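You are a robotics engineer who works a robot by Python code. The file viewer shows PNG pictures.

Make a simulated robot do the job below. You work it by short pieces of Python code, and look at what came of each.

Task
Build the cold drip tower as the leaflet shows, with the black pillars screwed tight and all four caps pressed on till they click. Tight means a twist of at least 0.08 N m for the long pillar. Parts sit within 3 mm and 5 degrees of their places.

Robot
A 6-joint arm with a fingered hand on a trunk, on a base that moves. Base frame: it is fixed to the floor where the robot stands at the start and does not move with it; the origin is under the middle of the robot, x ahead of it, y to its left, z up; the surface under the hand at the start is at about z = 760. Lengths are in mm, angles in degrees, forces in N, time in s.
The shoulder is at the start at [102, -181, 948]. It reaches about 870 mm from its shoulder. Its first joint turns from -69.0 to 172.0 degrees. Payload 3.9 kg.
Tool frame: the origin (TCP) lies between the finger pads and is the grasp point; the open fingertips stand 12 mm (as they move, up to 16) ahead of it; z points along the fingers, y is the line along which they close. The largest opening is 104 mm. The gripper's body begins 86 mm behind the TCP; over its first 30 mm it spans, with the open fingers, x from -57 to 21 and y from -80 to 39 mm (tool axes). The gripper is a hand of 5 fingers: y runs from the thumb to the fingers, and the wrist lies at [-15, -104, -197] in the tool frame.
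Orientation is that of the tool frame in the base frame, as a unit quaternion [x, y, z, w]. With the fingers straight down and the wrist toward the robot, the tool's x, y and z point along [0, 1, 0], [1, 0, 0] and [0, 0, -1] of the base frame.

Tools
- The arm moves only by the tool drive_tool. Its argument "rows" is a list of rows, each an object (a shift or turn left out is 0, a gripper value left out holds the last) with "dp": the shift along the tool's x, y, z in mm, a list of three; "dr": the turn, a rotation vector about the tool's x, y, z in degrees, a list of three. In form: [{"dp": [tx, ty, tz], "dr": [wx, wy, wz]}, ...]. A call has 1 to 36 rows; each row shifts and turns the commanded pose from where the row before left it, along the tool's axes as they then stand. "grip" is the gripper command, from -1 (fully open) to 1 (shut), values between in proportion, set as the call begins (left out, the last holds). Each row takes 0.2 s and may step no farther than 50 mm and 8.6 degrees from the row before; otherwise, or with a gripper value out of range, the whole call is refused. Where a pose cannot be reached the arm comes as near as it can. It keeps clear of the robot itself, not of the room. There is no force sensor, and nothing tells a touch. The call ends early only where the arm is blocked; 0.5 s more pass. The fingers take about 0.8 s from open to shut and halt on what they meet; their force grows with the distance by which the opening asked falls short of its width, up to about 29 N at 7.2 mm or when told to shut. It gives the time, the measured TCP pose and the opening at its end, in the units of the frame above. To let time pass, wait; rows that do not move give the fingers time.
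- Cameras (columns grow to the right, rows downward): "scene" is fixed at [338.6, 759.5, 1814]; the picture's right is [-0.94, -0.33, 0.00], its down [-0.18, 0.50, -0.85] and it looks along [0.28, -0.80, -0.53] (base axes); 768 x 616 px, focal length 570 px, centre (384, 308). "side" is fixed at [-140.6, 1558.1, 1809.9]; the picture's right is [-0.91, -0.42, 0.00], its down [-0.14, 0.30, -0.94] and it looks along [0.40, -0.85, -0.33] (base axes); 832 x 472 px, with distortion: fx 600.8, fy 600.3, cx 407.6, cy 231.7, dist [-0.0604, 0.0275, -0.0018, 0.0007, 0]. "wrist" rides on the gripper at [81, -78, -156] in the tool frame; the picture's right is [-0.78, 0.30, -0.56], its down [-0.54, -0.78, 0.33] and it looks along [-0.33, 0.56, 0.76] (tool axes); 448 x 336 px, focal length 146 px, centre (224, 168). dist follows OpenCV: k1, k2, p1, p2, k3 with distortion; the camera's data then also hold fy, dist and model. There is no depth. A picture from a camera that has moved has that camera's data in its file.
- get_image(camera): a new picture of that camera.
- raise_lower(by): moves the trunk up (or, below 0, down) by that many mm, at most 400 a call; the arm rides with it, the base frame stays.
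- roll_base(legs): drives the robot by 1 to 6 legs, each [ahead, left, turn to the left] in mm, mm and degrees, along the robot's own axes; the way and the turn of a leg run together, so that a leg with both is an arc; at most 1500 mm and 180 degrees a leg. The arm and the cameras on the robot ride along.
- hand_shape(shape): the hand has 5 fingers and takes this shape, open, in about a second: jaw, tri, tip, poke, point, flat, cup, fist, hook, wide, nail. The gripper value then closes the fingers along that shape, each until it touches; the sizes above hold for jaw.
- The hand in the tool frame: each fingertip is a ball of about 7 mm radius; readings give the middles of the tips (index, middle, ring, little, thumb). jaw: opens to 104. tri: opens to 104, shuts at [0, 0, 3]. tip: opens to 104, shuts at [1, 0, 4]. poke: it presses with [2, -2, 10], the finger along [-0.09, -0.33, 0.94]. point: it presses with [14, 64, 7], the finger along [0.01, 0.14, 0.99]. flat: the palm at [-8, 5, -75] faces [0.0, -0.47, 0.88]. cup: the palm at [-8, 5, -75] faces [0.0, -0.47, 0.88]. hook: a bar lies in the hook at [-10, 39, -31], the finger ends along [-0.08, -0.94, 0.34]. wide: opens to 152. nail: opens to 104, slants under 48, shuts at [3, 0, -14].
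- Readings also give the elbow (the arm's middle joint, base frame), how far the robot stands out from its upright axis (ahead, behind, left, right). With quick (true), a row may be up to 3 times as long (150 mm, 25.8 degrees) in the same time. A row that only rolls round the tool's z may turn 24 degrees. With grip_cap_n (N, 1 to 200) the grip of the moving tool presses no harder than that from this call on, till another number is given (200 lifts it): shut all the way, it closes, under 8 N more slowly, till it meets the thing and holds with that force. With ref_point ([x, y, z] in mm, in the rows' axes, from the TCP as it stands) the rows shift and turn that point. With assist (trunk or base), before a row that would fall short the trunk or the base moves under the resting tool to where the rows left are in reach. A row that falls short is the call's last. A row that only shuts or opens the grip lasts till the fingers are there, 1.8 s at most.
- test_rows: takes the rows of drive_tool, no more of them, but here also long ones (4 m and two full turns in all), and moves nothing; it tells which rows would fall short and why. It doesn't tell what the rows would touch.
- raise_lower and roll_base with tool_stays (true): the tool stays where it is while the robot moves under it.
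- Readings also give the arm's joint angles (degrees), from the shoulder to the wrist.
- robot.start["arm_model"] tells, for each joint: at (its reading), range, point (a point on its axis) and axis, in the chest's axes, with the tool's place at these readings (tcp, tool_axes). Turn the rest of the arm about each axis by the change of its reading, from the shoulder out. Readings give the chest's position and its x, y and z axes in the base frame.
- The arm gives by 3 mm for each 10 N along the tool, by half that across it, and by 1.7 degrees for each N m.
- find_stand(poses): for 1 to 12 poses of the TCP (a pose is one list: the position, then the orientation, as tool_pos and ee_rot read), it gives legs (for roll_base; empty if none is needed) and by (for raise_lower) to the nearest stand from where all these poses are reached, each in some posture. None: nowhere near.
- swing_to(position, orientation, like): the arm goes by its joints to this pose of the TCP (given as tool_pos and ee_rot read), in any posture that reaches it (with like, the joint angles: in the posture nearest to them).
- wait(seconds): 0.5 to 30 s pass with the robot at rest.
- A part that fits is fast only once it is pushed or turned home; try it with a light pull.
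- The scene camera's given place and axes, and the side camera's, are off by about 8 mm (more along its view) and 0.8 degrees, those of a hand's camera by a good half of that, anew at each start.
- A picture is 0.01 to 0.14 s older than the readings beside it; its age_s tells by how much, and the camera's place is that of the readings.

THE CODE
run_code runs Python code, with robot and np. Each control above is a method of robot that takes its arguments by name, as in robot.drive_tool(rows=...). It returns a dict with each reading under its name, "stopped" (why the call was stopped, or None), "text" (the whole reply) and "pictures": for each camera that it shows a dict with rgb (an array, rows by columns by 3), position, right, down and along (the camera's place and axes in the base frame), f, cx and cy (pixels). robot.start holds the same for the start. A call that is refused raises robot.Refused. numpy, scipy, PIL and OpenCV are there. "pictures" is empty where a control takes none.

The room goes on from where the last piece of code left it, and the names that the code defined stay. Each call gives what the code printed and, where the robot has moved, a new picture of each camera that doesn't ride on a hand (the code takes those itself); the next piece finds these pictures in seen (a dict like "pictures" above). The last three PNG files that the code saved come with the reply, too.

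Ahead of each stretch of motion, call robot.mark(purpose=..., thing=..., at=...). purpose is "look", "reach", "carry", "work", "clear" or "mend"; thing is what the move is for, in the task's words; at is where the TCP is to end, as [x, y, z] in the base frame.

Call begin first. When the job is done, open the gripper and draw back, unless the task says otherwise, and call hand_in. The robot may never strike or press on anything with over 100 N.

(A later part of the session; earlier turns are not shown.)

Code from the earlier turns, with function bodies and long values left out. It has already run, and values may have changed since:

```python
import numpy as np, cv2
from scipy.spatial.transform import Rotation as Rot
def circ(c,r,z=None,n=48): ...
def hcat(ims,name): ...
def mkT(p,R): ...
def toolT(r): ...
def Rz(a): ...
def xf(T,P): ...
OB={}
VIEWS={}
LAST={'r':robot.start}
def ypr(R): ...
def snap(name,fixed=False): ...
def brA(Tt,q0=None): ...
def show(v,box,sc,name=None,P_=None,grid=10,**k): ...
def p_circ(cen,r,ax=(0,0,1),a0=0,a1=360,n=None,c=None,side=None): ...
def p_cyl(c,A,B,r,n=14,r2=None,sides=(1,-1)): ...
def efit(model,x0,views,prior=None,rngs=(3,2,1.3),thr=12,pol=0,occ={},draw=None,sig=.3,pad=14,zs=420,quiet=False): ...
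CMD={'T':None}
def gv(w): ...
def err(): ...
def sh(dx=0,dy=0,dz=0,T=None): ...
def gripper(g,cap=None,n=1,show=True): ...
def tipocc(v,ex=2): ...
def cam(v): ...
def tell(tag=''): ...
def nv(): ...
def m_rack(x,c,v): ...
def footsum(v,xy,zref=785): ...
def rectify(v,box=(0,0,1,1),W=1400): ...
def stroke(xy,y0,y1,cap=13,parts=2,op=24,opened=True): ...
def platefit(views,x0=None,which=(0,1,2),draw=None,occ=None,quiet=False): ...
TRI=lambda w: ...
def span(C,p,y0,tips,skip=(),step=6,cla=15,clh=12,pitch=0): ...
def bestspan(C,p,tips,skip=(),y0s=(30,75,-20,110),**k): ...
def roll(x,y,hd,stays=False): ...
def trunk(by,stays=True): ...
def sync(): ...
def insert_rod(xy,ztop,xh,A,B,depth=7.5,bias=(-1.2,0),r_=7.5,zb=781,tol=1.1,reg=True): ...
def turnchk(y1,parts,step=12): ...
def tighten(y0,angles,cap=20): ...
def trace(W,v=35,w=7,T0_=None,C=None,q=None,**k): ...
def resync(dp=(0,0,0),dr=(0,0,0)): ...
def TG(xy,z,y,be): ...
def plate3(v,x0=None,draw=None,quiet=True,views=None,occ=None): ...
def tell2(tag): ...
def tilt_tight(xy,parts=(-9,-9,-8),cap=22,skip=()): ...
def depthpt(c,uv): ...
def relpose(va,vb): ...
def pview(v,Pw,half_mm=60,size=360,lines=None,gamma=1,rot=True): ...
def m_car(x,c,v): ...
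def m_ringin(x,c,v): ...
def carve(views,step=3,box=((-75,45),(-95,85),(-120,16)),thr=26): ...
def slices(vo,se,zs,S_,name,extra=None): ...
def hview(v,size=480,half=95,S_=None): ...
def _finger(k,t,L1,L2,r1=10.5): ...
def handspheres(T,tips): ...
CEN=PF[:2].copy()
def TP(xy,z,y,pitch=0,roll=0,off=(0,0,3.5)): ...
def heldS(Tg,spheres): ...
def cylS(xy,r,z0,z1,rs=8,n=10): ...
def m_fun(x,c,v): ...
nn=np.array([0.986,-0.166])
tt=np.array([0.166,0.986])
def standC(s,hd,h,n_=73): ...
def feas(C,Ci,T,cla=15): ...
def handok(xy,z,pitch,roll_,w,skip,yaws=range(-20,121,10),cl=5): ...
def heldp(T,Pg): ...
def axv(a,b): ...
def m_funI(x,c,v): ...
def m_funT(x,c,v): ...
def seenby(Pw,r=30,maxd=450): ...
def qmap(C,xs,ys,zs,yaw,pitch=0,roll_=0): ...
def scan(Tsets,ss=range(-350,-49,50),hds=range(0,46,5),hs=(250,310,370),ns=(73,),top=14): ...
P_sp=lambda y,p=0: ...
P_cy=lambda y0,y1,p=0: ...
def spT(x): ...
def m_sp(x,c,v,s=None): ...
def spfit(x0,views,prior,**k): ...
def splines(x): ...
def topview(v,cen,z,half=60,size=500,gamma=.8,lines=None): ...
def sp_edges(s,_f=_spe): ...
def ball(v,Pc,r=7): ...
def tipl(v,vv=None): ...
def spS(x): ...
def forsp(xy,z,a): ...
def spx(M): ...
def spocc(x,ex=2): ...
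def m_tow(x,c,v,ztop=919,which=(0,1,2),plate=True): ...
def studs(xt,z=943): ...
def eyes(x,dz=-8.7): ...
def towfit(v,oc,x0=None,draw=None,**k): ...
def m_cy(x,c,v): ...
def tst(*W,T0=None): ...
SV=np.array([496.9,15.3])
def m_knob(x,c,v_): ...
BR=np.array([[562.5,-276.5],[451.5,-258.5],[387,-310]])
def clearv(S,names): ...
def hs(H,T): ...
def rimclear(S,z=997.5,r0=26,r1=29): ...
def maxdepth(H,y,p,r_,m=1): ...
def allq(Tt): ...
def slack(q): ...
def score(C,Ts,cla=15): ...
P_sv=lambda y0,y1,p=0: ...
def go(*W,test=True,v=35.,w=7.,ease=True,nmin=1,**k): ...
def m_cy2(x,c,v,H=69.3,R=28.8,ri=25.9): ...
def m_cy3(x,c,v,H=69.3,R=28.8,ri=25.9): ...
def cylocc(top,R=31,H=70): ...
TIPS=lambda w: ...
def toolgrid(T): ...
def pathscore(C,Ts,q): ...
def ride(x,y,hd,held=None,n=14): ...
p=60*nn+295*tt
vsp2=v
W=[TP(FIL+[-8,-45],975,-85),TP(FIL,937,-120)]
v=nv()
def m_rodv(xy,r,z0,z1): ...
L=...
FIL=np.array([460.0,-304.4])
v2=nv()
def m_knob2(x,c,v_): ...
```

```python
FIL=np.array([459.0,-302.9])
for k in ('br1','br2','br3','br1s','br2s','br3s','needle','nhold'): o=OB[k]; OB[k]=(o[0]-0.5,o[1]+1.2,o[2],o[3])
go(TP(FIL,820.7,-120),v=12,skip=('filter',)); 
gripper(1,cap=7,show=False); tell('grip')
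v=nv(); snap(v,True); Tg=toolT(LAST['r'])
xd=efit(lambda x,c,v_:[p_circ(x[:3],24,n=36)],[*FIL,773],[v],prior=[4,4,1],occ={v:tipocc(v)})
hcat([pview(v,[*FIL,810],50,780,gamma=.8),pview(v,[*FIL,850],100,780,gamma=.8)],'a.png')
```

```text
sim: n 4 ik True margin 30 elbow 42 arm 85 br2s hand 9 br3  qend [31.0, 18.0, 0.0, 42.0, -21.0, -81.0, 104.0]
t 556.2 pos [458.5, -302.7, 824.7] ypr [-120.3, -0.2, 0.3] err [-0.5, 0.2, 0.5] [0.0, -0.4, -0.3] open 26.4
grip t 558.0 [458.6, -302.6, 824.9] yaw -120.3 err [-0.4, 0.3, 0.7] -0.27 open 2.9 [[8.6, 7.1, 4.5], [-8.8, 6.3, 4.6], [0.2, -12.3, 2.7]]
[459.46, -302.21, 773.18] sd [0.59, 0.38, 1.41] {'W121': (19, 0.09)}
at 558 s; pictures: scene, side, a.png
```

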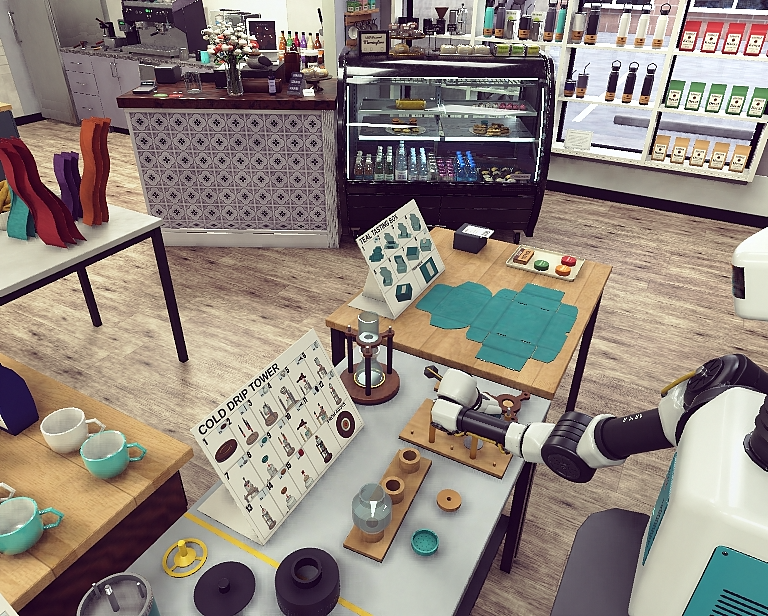

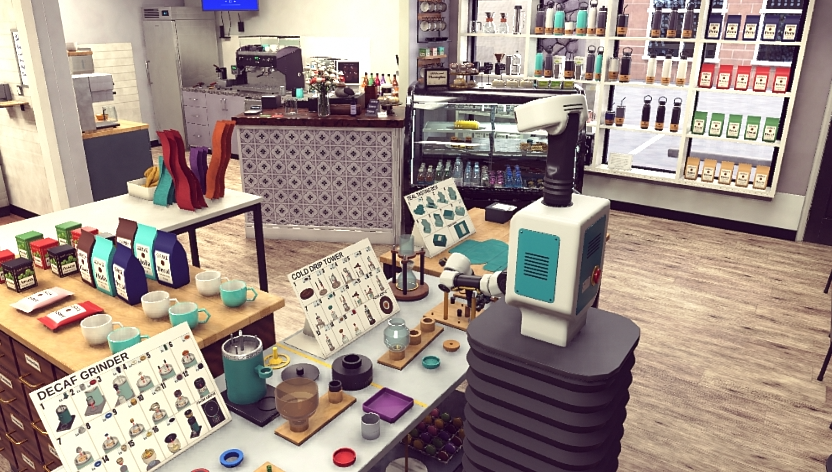

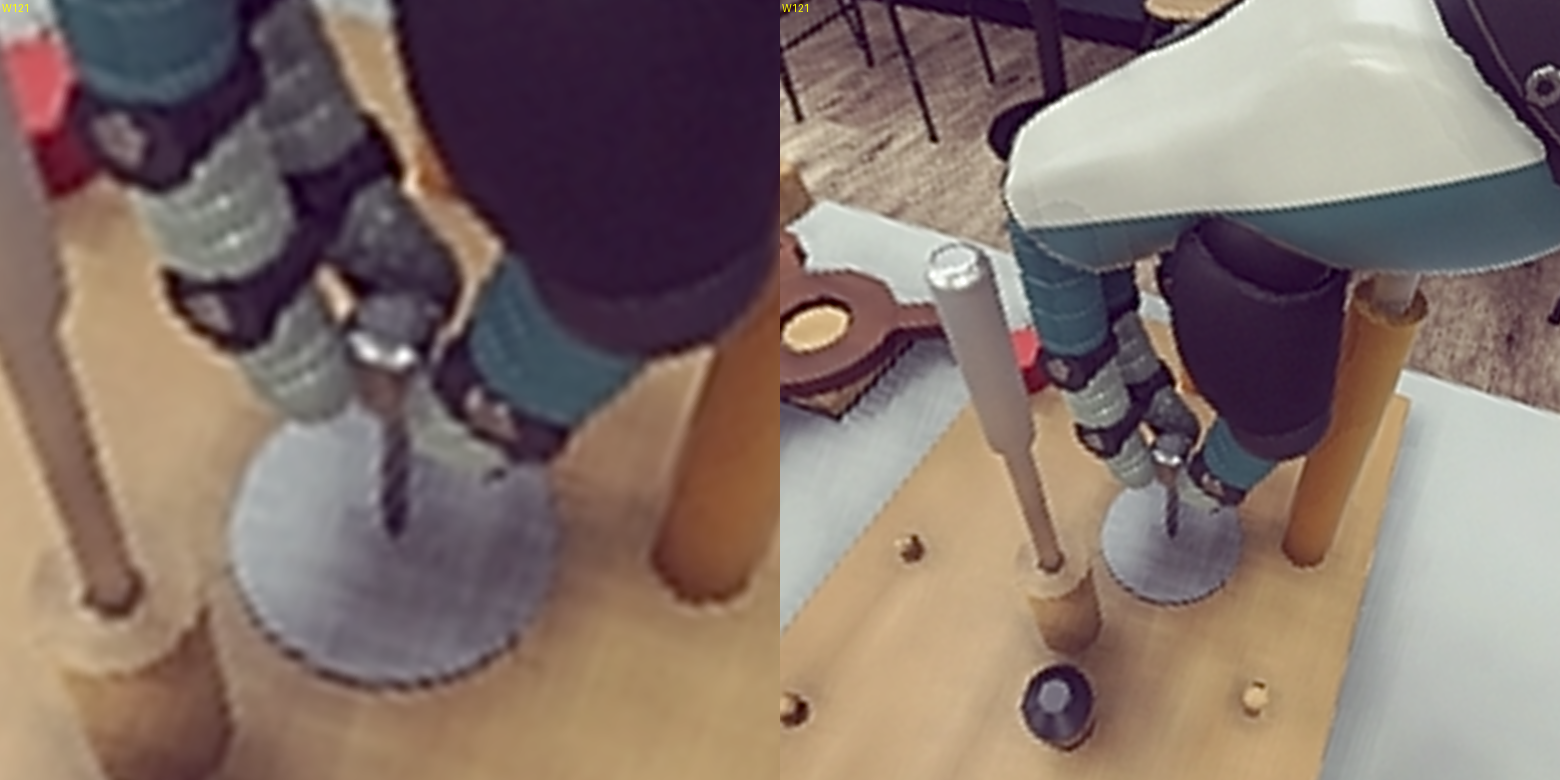

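```python
robot.mark(purpose='carry',thing='filter',at=[796,-442,1000])
OB.pop('filter')
go(sh(dz=24),v=10,show=False); tell('lift')
v=nv(); snap(v,True); T=toolT(LAST['r'])
KN=np.array([0,-1,4.])   # knob, in the tool frame
def m_fil(x,c,v_,L=48.5):
    k=xf(VIEWS[v_ if v_ in VIEWS and VIEWS[v_][0]=='W' else v_[:-1]][1]['T'],KN); ax=axv(x[0],x[1]); cen=k+[x[3],x[4],0]-ax*(L+x[2])
    return [p_circ(cen,24,ax,n=40),p_cyl(c,cen+ax*3,cen+ax*28,2,8)]
xf_=efit(m_fil,[0,0,0,0,0],[v],prior=[6,6,1.5,.7,.7],occ={v:tipocc(v,0)},draw='b.png',rngs=(4,2.5,1.3))
hcat([pview(v,xf(T,[0,0,20]),50,780,gamma=.8),pview(v,[*FIL,850],100,780,gamma=.8)],'a.png')
```

```text
lift t 559.2 [458.2, -302.5, 848.9] yaw -120.3 err [-0.8, 0.4, 0.7] -0.27 open 2.6 [[8.6, 7.1, 4.5], [-8.8, 6.3, 4.6], [0.2, -12.3, 2.7]]
[-2.46, -0.31, -0.83, -1.02, -0.4] sd [2.47, 0.96, 2.14, 1.49, 0.59] {'W122': (47, 0.21)}
at 559 s; pictures: scene, side, b.png, a.png
```

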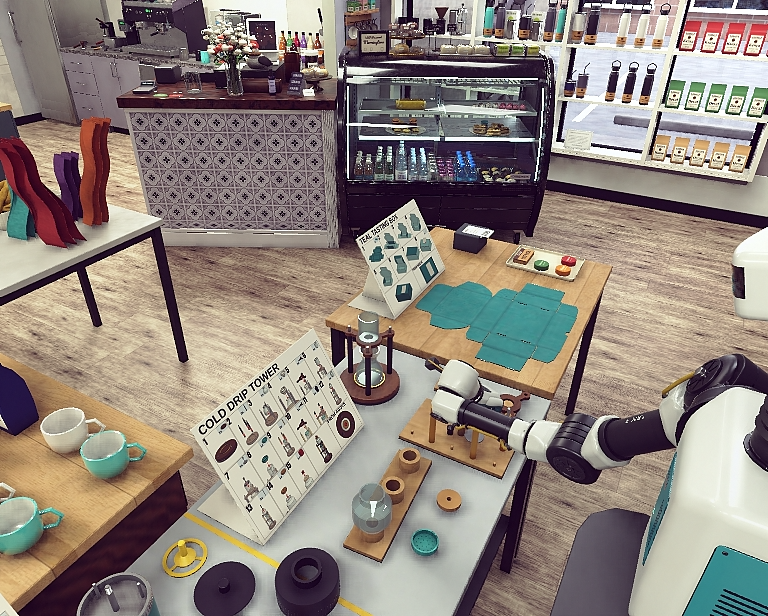

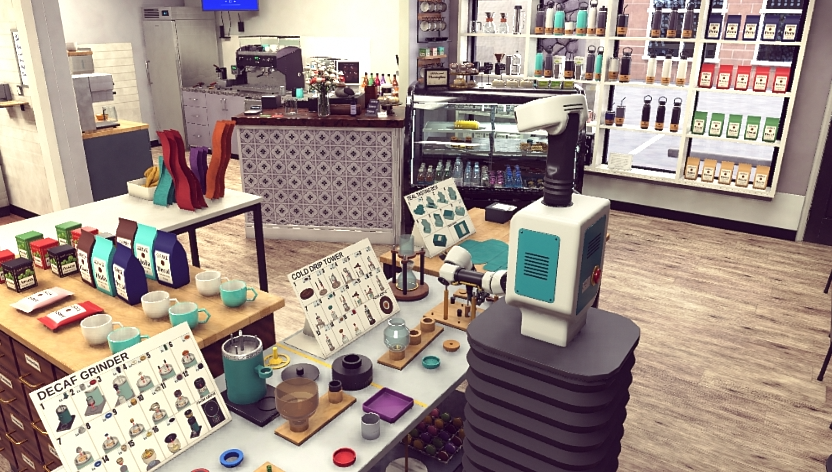

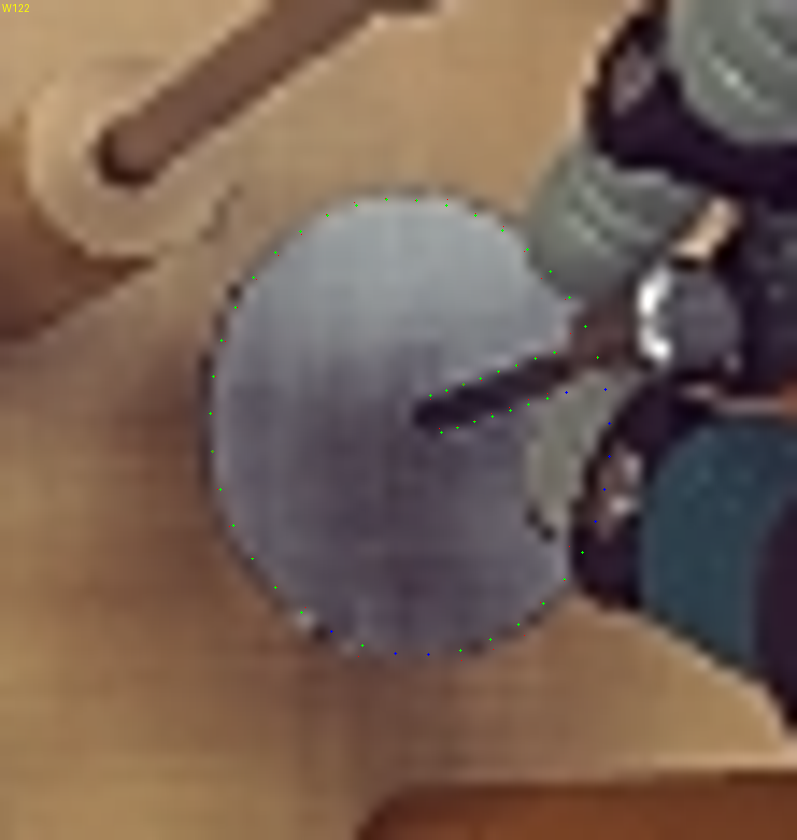

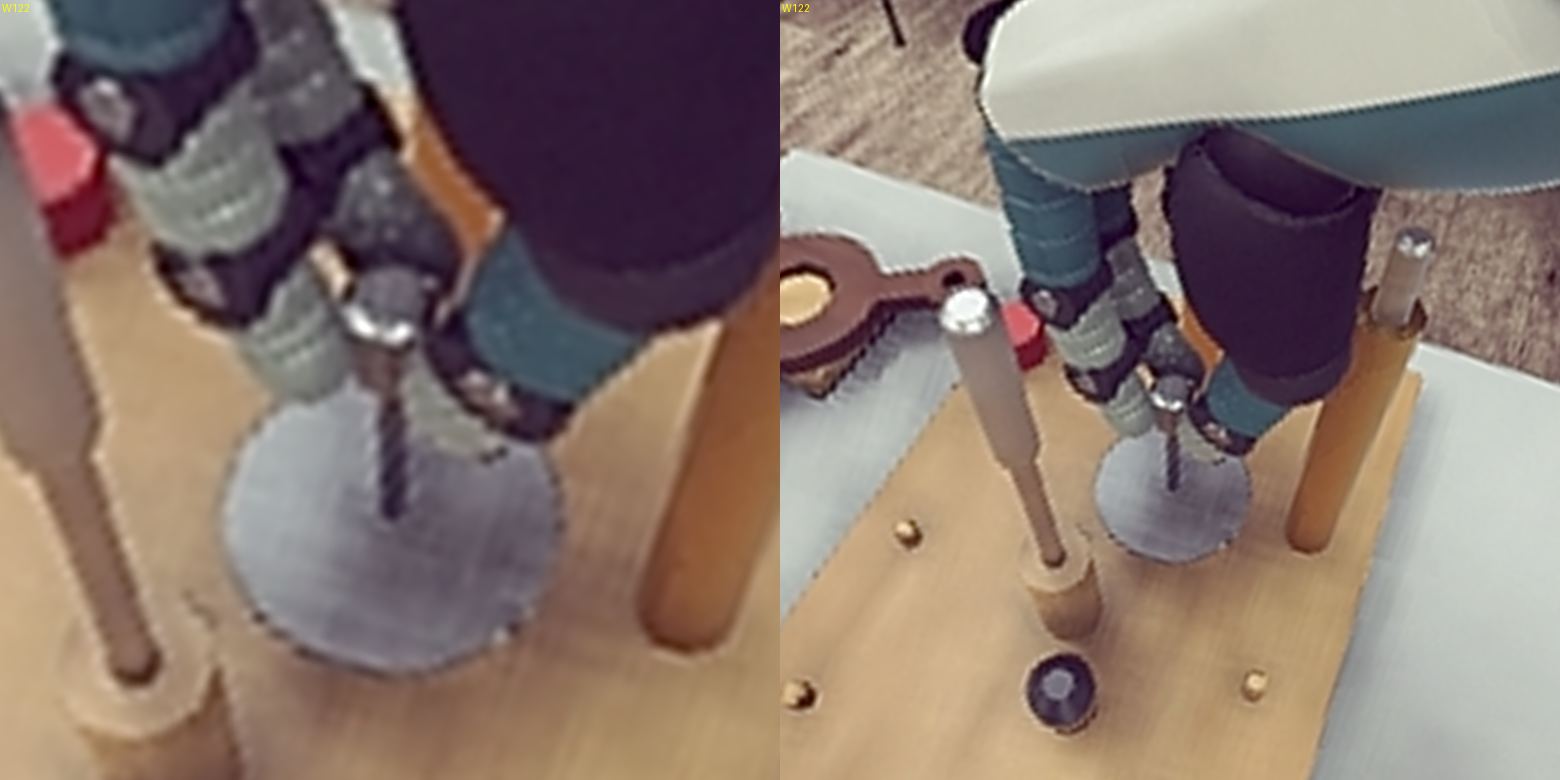

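```python
HF=np.array([[*(19*np.array([np.cos(a),np.sin(a)])),54,6] for a in np.linspace(0,2*np.pi,14,endpoint=False)]+[[0,0,z,5] for z in (20,35,50)])
P_sv=lambda y0,y1,p=0:[TP(SV,769,y0,p),TP(SV,880,y0,p),TP((560,-110),950,y0-10,p),TP((750,-320),1030,(y1+10),p),TP(CEN,1030,y1,p),TP(CEN,1005,y1,p)]
P_fl=lambda y:[TP(CEN,1063,y),TP(CEN,997,y)]
o3=scan([[P_sv(a,b) for a,b in ((55,15),(70,15),(90,15))],[P_fl(y) for y in (0,15,30)]],ss=range(-125,76,25),hds=range(20,41,5),hs=(370,),top=10)
```

```text
(8, 73, -25, 30, 370, [(7, 78), (14, 163)])
(6, 73, 0, 25, 370, [(5, 79), (24, 163)])
(5, 73, -50, 30, 370, [(4, 78), (16, 162)])
(4, 73, -100, 35, 370, [(3, 78), (9, 162)])
(4, 73, 0, 30, 370, [(4, 95), (13, 163)])
(3, 73, -25, 25, 370, [(2, 78), (26, 163)])
(1, 73, -125, 35, 370, [(0, 78), (12, 163)])
(1, 73, -75, 30, 370, [(1, 78), (21, 162)])
(-1, 73, -50, 25, 370, [(-1, 79), (29, 163)])
(-2, 73, -100, 30, 370, [(-2, 78), (23, 162)])
at 559 s; pictures: none, as the robot has not moved
```

```python
for s,hd in ((-25,30),(0,28),(25,28),(25,25)):
    C=standC(s,hd,370); Ci=np.linalg.inv(C); print(s,hd)
    for y0 in (55,70,90): print('  ',y0,[brA(Ci@T).round().astype(int)[[0,1,3,5]].tolist() if brA(Ci@T) is not None else None for T in P_sv(y0,15)])
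```

```text
-25 30
   55 [None, None, [-11, 36, 125, -70], [2, 69, 88, -54], [25, 62, 56, -61], [25, 60, 53, -59]]
   70 [[-3, 1, 95, -64], [-3, 1, 114, -82], [-10, 43, 122, -67], [2, 69, 88, -54], [25, 62, 56, -61], [25, 60, 53, -59]]
   90 [[2, 5, 90, -74], [2, 7, 110, -90], [-5, 46, 116, -71], [2, 69, 88, -54], [25, 62, 56, -61], [25, 60, 53, -59]]
0 28
   55 [[-7, -1, 98, -58], [-6, -2, 117, -78], [-13, 40, 125, -67], [6, 66, 85, -57], [34, 59, 48, -64], [35, 57, 44, -61]]
   70 [[-4, 3, 96, -65], [-4, 4, 116, -83], [-12, 47, 122, -64], [6, 66, 85, -57], [34, 59, 48, -64], [35, 57, 44, -61]]
   90 [[1, 6, 91, -76], [1, 9, 111, -91], [-6, 49, 116, -70], [6, 66, 85, -57], [34, 59, 48, -64], [35, 57, 44, -61]]
25 28
   55 [[-10, 2, 100, -58], [-10, 3, 120, -77], [-20, 52, 125, -57], [1, 71, 84, -53], [39, 59, 41, -64], [42, 57, 34, -61]]
   70 [[-7, 6, 98, -64], [-7, 9, 118, -81], [-19, 58, 123, -53], [1, 71, 84, -53], [39, 59, 41, -64], [42, 57, 34, -61]]
   90 [[-2, 10, 93, -75], [-2, 14, 114, -88], [-12, 58, 117, -61], [1, 71, 84, -53], [39, 59, 41, -64], [42, 57, 34, -61]]
25 25
   55 [[-8, -1, 98, -59], [-7, -1, 118, -79], [-12, 41, 124, -66], [14, 61, 81, -63], [50, 54, 33, -65], None]
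   70 [[-5, 3, 96, -66], [-4, 5, 116, -84], [-11, 47, 121, -65], [14, 61, 81, -63], [50, 54, 33, -65], None]
   90 [[1, 6, 91, -77], [1, 9, 112, -92], [-4, 48, 115, -73], [14, 61, 81, -63], [50, 54, 33, -65], None]
at 559 s; pictures: none, as the robot has not moved
```

```python
p=73*nn-15*tt; b=LAST['r']['robot x, y, heading']
M=mkT([*p,0],Rz(30))@np.linalg.inv(mkT([b[0],b[1],0],Rz(b[2]))); T1=np.linalg.inv(M)@TP(CEN+[-8,3],1072,15); print(T1[:3,3].round(),ypr(T1[:3,:3]).round())
W=[TP(FIL,890,-120),TP(FIL,935,-120),TP(FIL,988,-102),TP(FIL+[-8,-70],1035,-65),T1]
trace(W,held=HF,w=8)
go(*W,held=HF,v=32,w=8); tell()
v=nv(); snap(v,True); vsp3=v
xf_=efit(m_fil,[0,0,0,0,0],[v],prior=[6,6,1.5,.7,.7],occ={v:tipocc(v,0)},draw='b.png',rngs=(4,2.5,1.3))
ride(p[0],p[1],30,held=HF)
```

```text
[ 395. -497. 1076.] [-25.   0.   0.]
sim: n 16 ik True margin 11 elbow 53 arm 116 br2s hand 13 br3s held 9 nhold qend [21.0, 68.0, 0.0, 62.0, 69.0, -63.0, -13.0]
   [(19, 53, -89), (21, 66, -101), (25, 79, -103), (31, 89, -99), (42, 91, -90), (54, 90, -77), (67, 84, -61), (69, 67, -60)]
sim: n 17 ik True margin 11 elbow 53 arm 114 br2s hand 13 br3s held 9 nhold qend [21.0, 68.0, 0.0, 62.0, 69.0, -63.0, -13.0]
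t 563.7 pos [392.2, -496.9, 1075.8] ypr [-25.0, 0.2, 0.3] err [-3.2, -0.0, 0.3] [0.2, -0.3, -0.1] open 2.0
 t 563.7 [392.2, -496.9, 1075.8] yaw -25.0 err [-3.2, -0.0, 0.3] -0.10 open 2.0 [[9.3, 7.5, 4.8], [-8.8, 6.3, 4.6], [0.5, -10.9, 3.0]]
[3.84, -0.4, -8.41, 0.2, 1.6] sd [1.16, 2.77, 2.08, 0.6, 1.35] {'W123': (43, 0.17)}
ride: clear (np.float64(17.68771634311736), 'cylT') n max 73 hand ends [ 785. -441. 1076.] [15.  0.  0.]
at 564 s; pictures: scene, side, b.png
```

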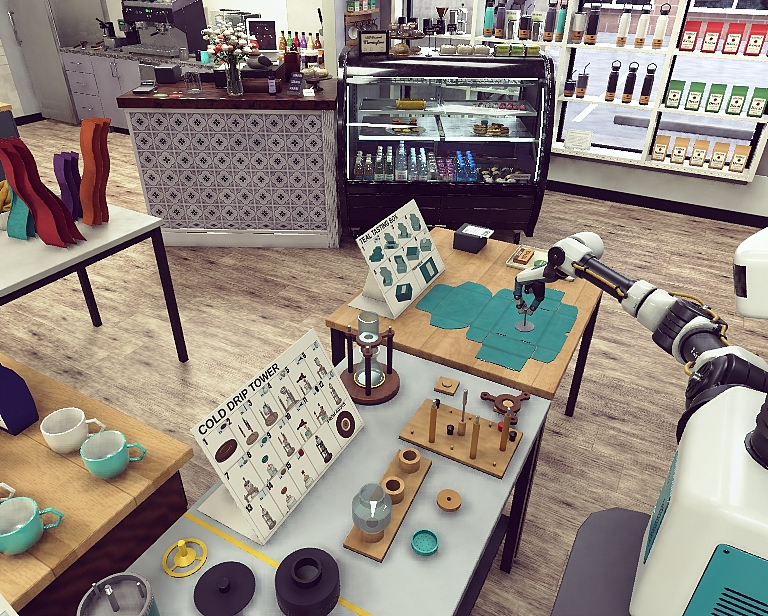

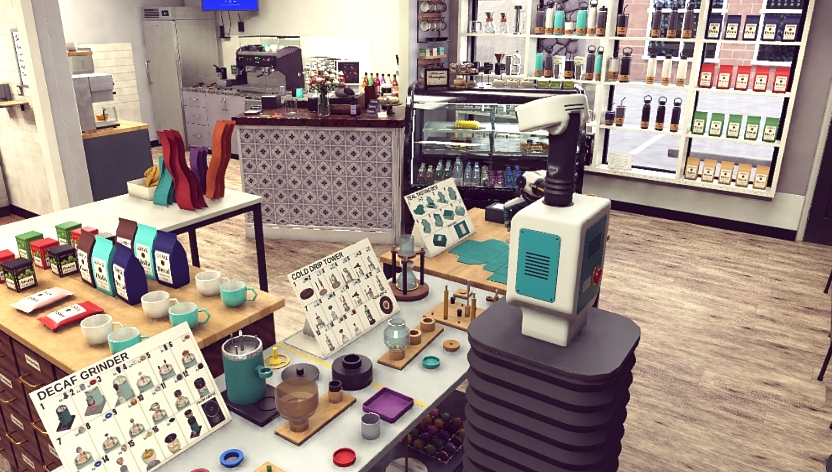

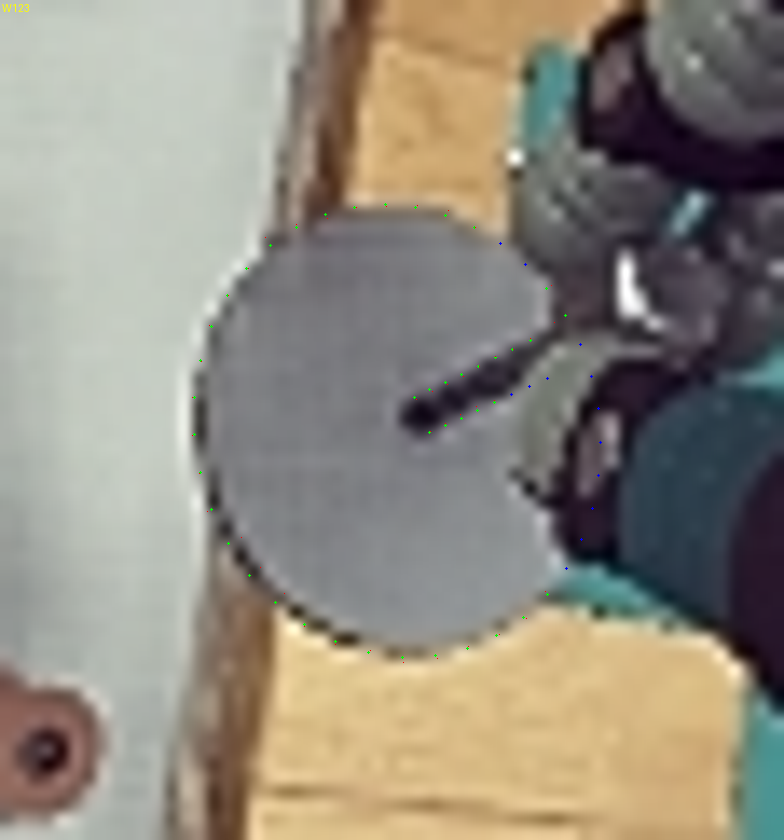

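```python
e_=err()[0]; roll(p[0],p[1],30); sync()
v=nv(); snap(v,True); T=toolT(LAST['r']); tell()
def m_fil(x,c,v_,L=48.5):
    k=xf(VIEWS[v_ if VIEWS[v_][0]=='W' else v_[:-1]][1]['T'],KN); ax=axv(x[0],x[1]); cen=k+[x[3],x[4],0]-ax*(L+x[2])
    return [p_circ(cen,24,ax,c=c,side='far',a1=90,n=24),p_circ(cen-ax*3,24,ax,c=c,side='near',a1=85,n=24),p_cyl(c,cen+ax*3,cen+ax*28,2,8)]
xf_=efit(m_fil,[2,2,0,0,0],[v,v+'S'],prior=[6,6,2,1,1],occ={v:tipocc(v,0)},draw='b.png',rngs=(4,2.5,1.3))
hcat([pview(k,[790,-441,1030],70,520,gamma=.8) for k in (v,v+'S',v+'D')],'a.png')
```

```text
rolled t 567.3 [66.8, -26.4, 29.7] [784.5, -440.5, 1075.5] err [1.8 1.8 0. ] [ 0.3 -0.   0.1] 
 t 567.3 [784.5, -440.5, 1075.5] yaw 14.8 err [0.0, 0.0, 0.0] 0.00 open 3.0 [[9.9, 6.7, 3.9], [-8.8, 6.3, 4.6], [-0.8, -12.1, 3.7]]
[4.4, 0.67, -1.57, 2.99, -3.06] sd [1.13, 1.11, 0.55, 0.87, 0.79] {'W124': (50, 0.23), 'W124S': (60, 0.34)}
at 567 s; pictures: scene, side, b.png, a.png
```

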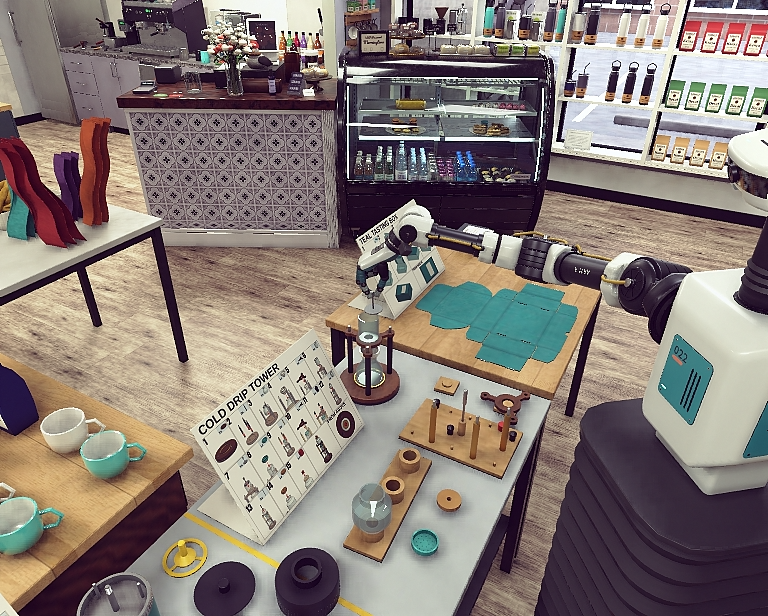

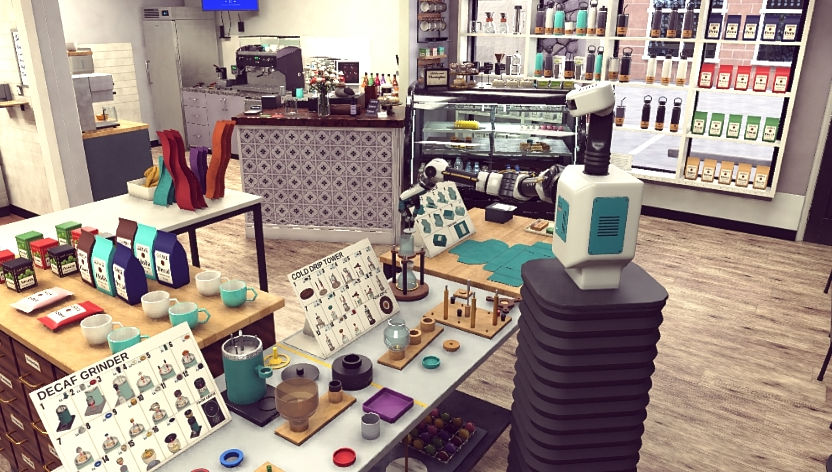

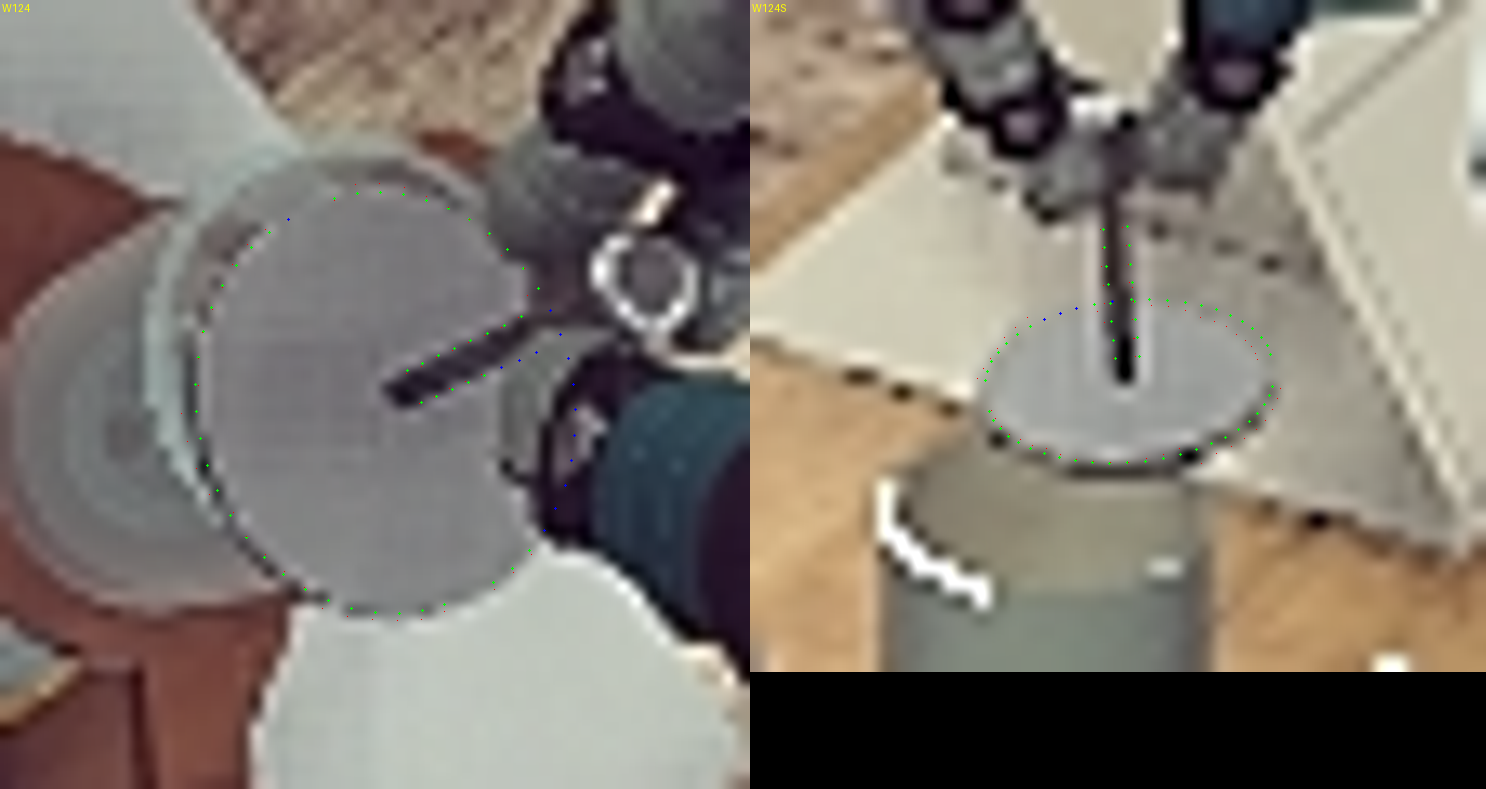

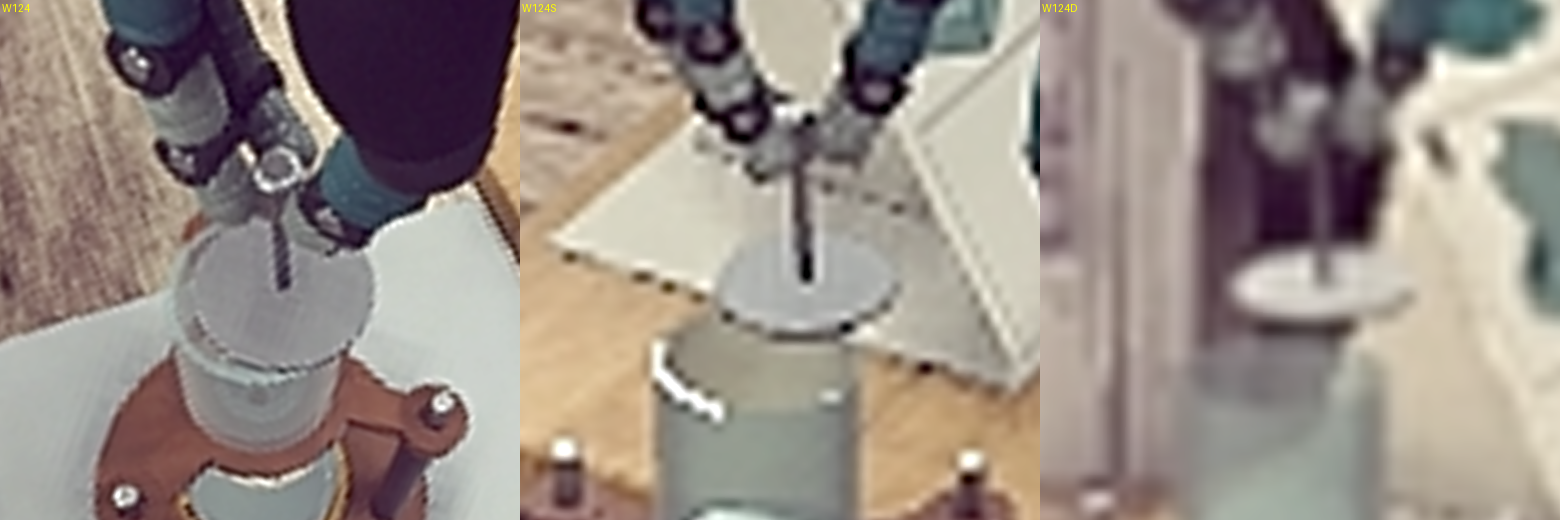

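```python
def m_fil2(x,c,v_):
    """disc centre (top face), tilt"""
    ax=axv(x[3],x[4]); cen=np.array(x[:3])
    return [p_circ(cen,24,ax,n=44),p_cyl(c,cen+ax*3,cen+ax*26,2,8),p_circ(cen+ax*52,4.6,ax,n=12)]
k0=xf(T,KN); c0=k0-axv(4.4,0.7)*47.5
xF=efit(m_fil2,[*c0,4.4,0.7],[v],prior=[3,3,1,5,5],occ={v:tipocc(v,-1)},draw='b.png',rngs=(2.5,1.6,1.2)); print('knob in tool',xf(np.linalg.inv(T),xF[:3]+axv(*xF[3:])*48).round(1))
xFs=efit(lambda x,c,v_:m_fil2(x,c,v_)[:2],xF,[v+'S',v+'D'],prior=[3,1,2,5,5],draw='c.png',rngs=(1.6,1.2))
def discocc(x): return np.array([[*(x[:3]+[16*np.cos(a),16*np.sin(a),0]),10] for a in np.linspace(0,6.28,14)]+[[*x[:3],14]])
oc=np.vstack([tipocc(v),discocc(xF)])
xch=efit(m_cy3,[796,-442,997.7,0,0],[v],prior=[4,4,.5,.2,.2],rngs=(2.5,1.5,1),thr=6,occ={v:oc},draw='a.png')
xsp=spfit([*xch[:2],927.6,-12.3,0,0],[v],[4,4,.3,1,.1,.1],occ={v:np.vstack([oc,cylocc(xch[:3])])})
xcs=efit(lambda x,c,v_:[p_cyl(c,[x[0],x[1],945],[x[0],x[1],990],28.8,16)],[796,-442],[v+'S',v+'D'],prior=[4,1],rngs=(1.6,1.2))
```

```text
[779.65, -442.54, 1029.19, 2.84, 2.36] sd [0.59, 0.47, 1.44, 0.59, 0.52] {'W124': (61, 0.21)}
knob in tool [ 0.6 -2.4 -1.6]
[783.28, -442.65, 1024.53, 2.43, 3.57] sd [0.59, 1.23, 0.7, 0.96, 1.02] {'W124S': (55, 0.15), 'W124D': (51, 0.12)}
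[795.42, -443.55, 997.59, -0.05, -0.08] sd [0.36, 0.23, 0.7, 0.25, 0.24] {'W124': (73, 0.11)}
[795.16, -443.76, 927.57, -12.41, -0.01, 0.0] sd [0.23, 0.31, 0.42, 0.29, 0.15, 0.15] {'W124': (71, 0.19)}
[797.35, -442.9] sd [0.99, 2.4] {'W124S': (32, 0.2), 'W124D': (23, 0.18)}
at 567 s; pictures: b.png, c.png, a.png
```

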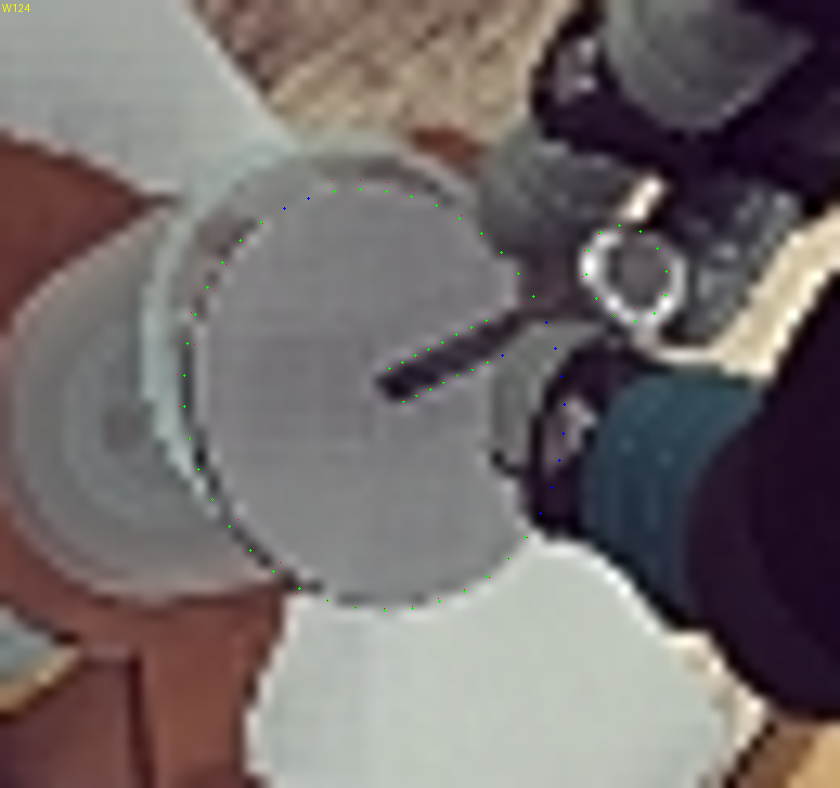

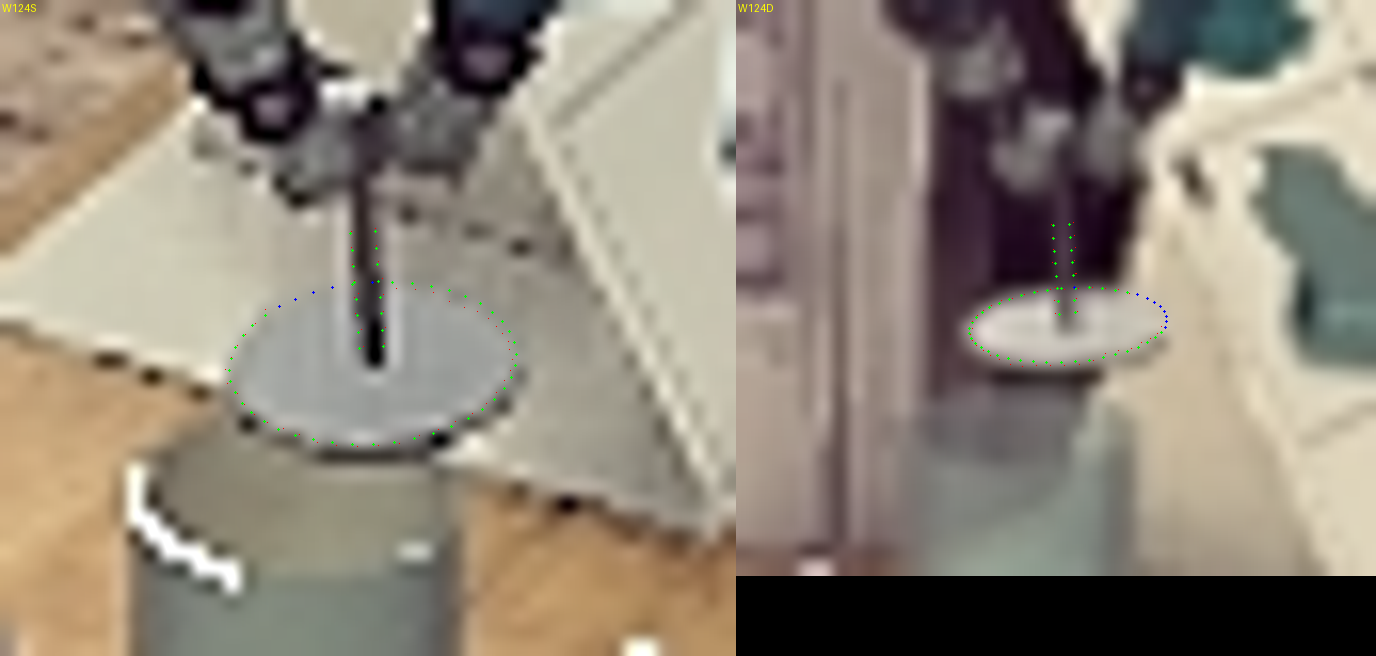

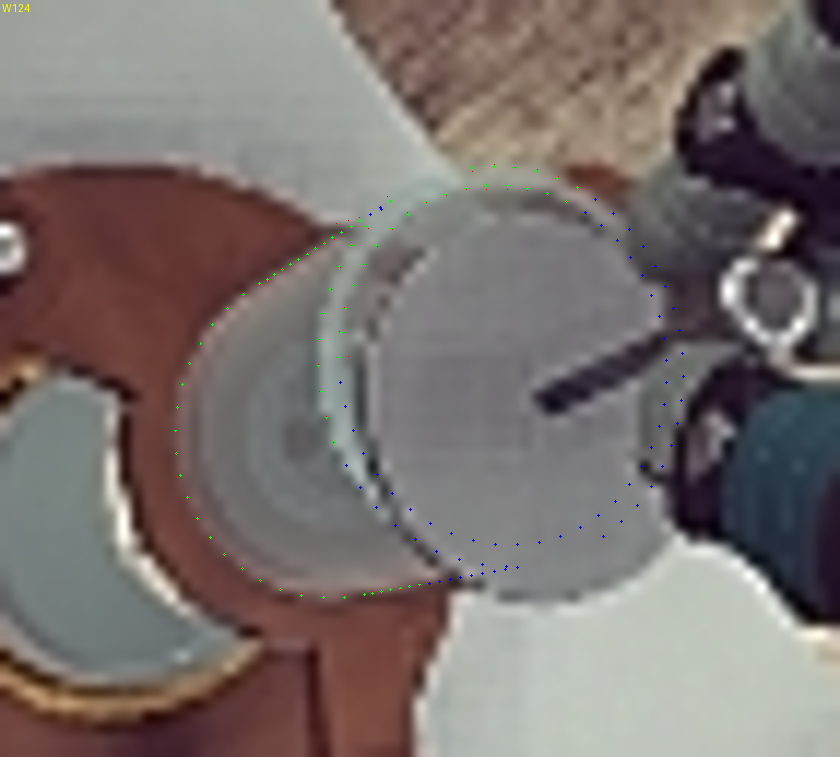

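```python
def level(T,cen,ax,target):
    """tool pose that turns the held axis upright about cen and puts cen at target"""
    k=np.cross(ax,[0,0,1.]); R=Rot.from_rotvec(k/max(np.linalg.norm(k),1e-9)*np.arcsin(np.linalg.norm(k))).as_matrix()
    return mkT(np.array(target,float)+R@(T[:3,3]-cen),R@T[:3,:3])
cen=np.array([781.7,-443.6,1024.5]); Tn=level(CMD['T'],cen,axv(2.8,2.6),[795.4,-443.55,1005]); DinT=xf(np.linalg.inv(T),cen)
go(sh(dz=8,T=Tn),Tn,v=10,check=False)
v=nv(); snap(v,True); T=toolT(LAST['r']); c0=xf(T,DinT); print('pred',c0.round(1))
def alongray(v,P,z): c=cam(v)['position']; return c+(np.array(P[:3])-c)*(z-c[2])/(P[2]-c[2])
xF=efit(m_fil2,[*alongray(v,c0,c0[2]+4),0,0],[v],prior=[2,2,1,5,5],occ={v:tipocc(v,-1)},draw='b.png',rngs=(1.6,1.2)); cw=alongray(v,xF,c0[2]); print('disc',cw.round(1))
oc=np.vstack([tipocc(v),discocc(np.r_[cw,0,0])])
xch=efit(m_cy3,xch,[v],prior=[4,4,.5,.2,.2],rngs=(1.8,1.3,1),thr=6,occ={v:oc})
xsp=spfit(xsp,[v],[4,4,.3,1,.1,.1],occ={v:np.vstack([oc,cylocc(xch[:3])])})
hcat([pview(k,[795,-442,1005],50,520,gamma=.8) for k in (v,v+'S',v+'D')],'a.png')
```

```text
t 568.6 pos [796.3, -442.6, 1056.6] ypr [14.8, 3.3, 2.1] err [0.6, 0.2, 0.4] [0.0, 0.2, 0.1] open 3.0
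pred [ 795.8 -443.4 1005.4]
[794.15, -440.28, 1008.59, 0.57, -0.83] sd [0.58, 0.34, 1.31, 0.71, 0.51] {'W125': (59, 0.2)}
disc [ 795.7 -441.  1005.4]
[796.14, -441.61, 997.4, -0.03, -0.11] sd [0.28, 0.25, 0.74, 0.22, 0.22] {'W125': (95, 0.14)}
[796.08, -441.95, 926.4, -12.13, -0.03, -0.0] sd [0.27, 0.28, 0.86, 0.23, 0.15, 0.15] {'W125': (79, 0.14)}
at 569 s; pictures: scene, side, b.png, a.png
```

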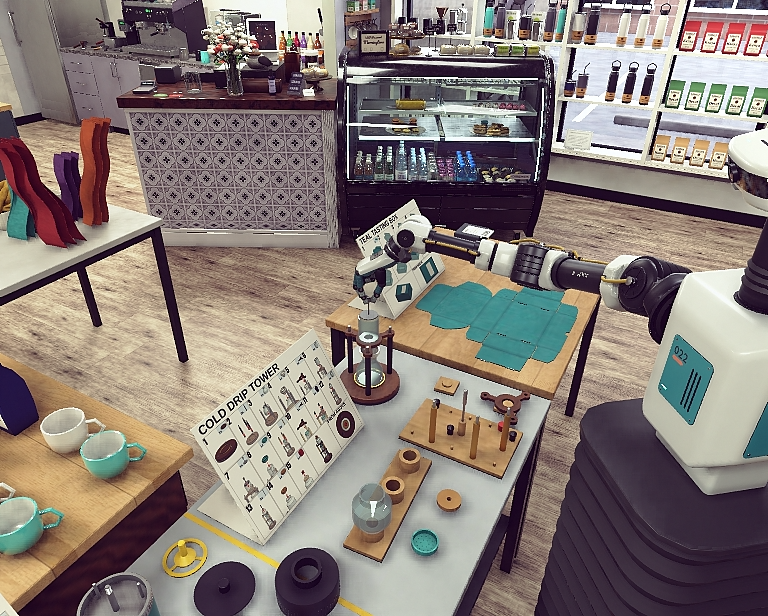

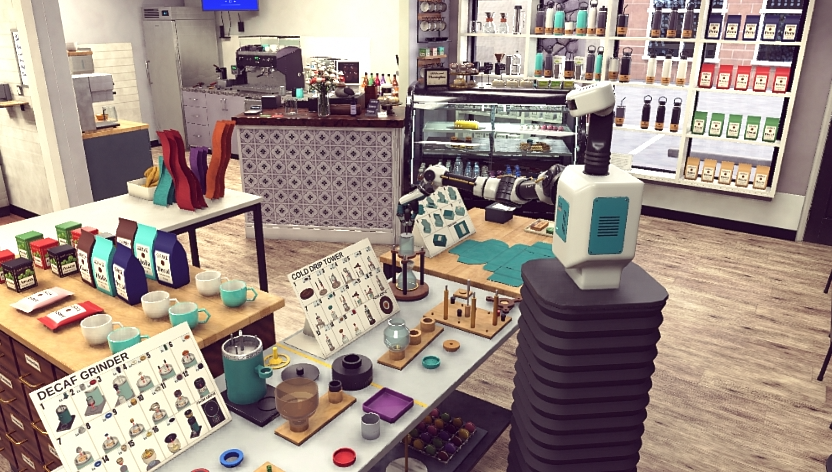

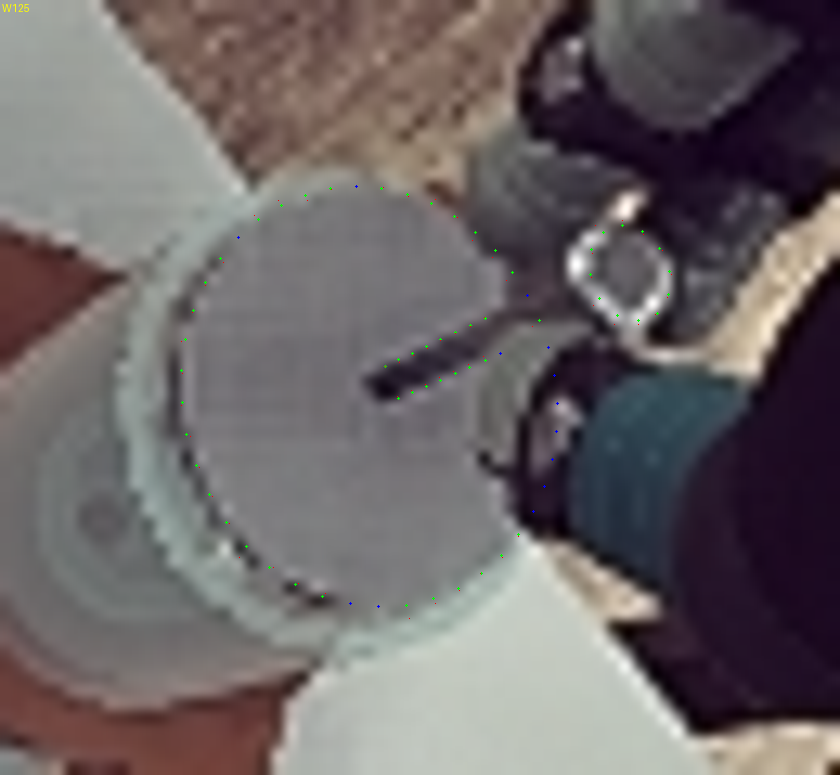

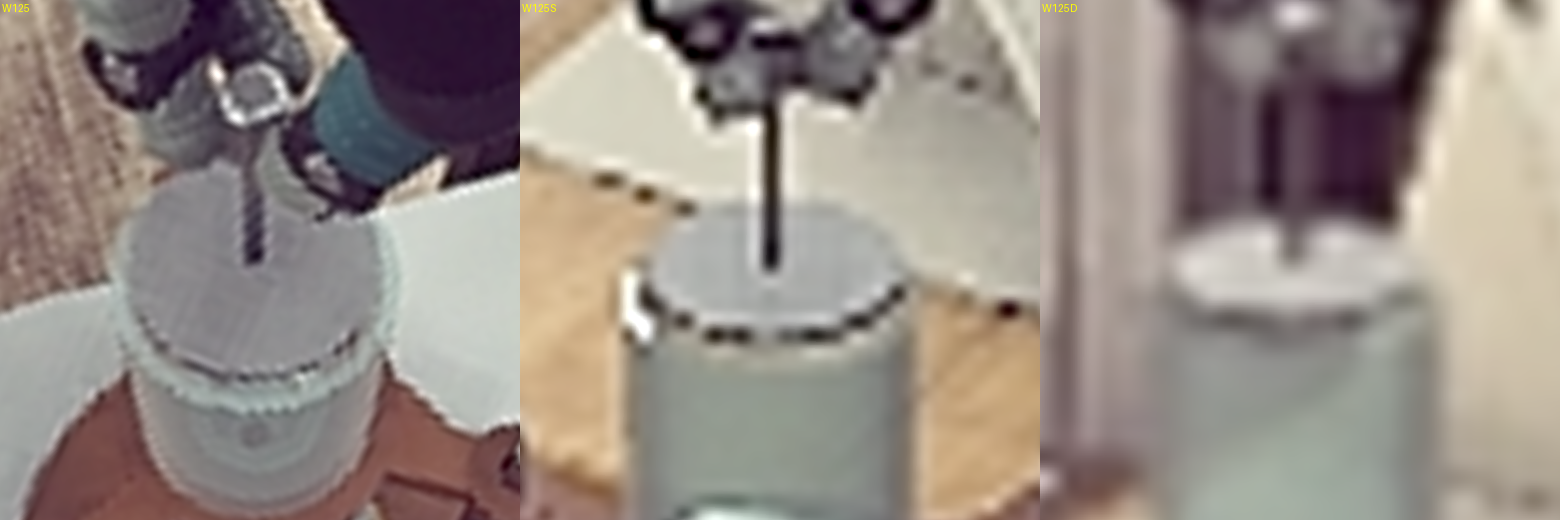

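```python
go(sh(0.3,-0.5,-4),sh(0.3,-0.5,-13),v=5,check=False,show=False); tell('in')
assert err()[0][2]<2
go(sh(dz=-38),v=10,check=False,show=False); tell('deep')
v=nv(); snap(v,True); T=toolT(LAST['r'])
hcat([pview(k,[795,-442,985],55,520,gamma=.7) for k in (v,v+'S',v+'D')],'a.png')
```

```text
in t 569.9 [795.1, -443.8, 1042.4] yaw 14.6 err [-0.9, -0.5, -0.8] -0.16 open 3.1 [[10.3, 5.5, 4.9], [-8.8, 6.3, 4.6], [-0.6, -10.8, 3.2]]
deep t 572.2 [794.9, -441.7, 1005.6] yaw 14.7 err [-1.1, 1.6, 0.4] -0.00 open 3.4 [[9.0, 6.9, 5.0], [-9.1, 5.9, 2.8], [-0.4, -12.1, 2.8]]
at 572 s; pictures: scene, side, a.png
```

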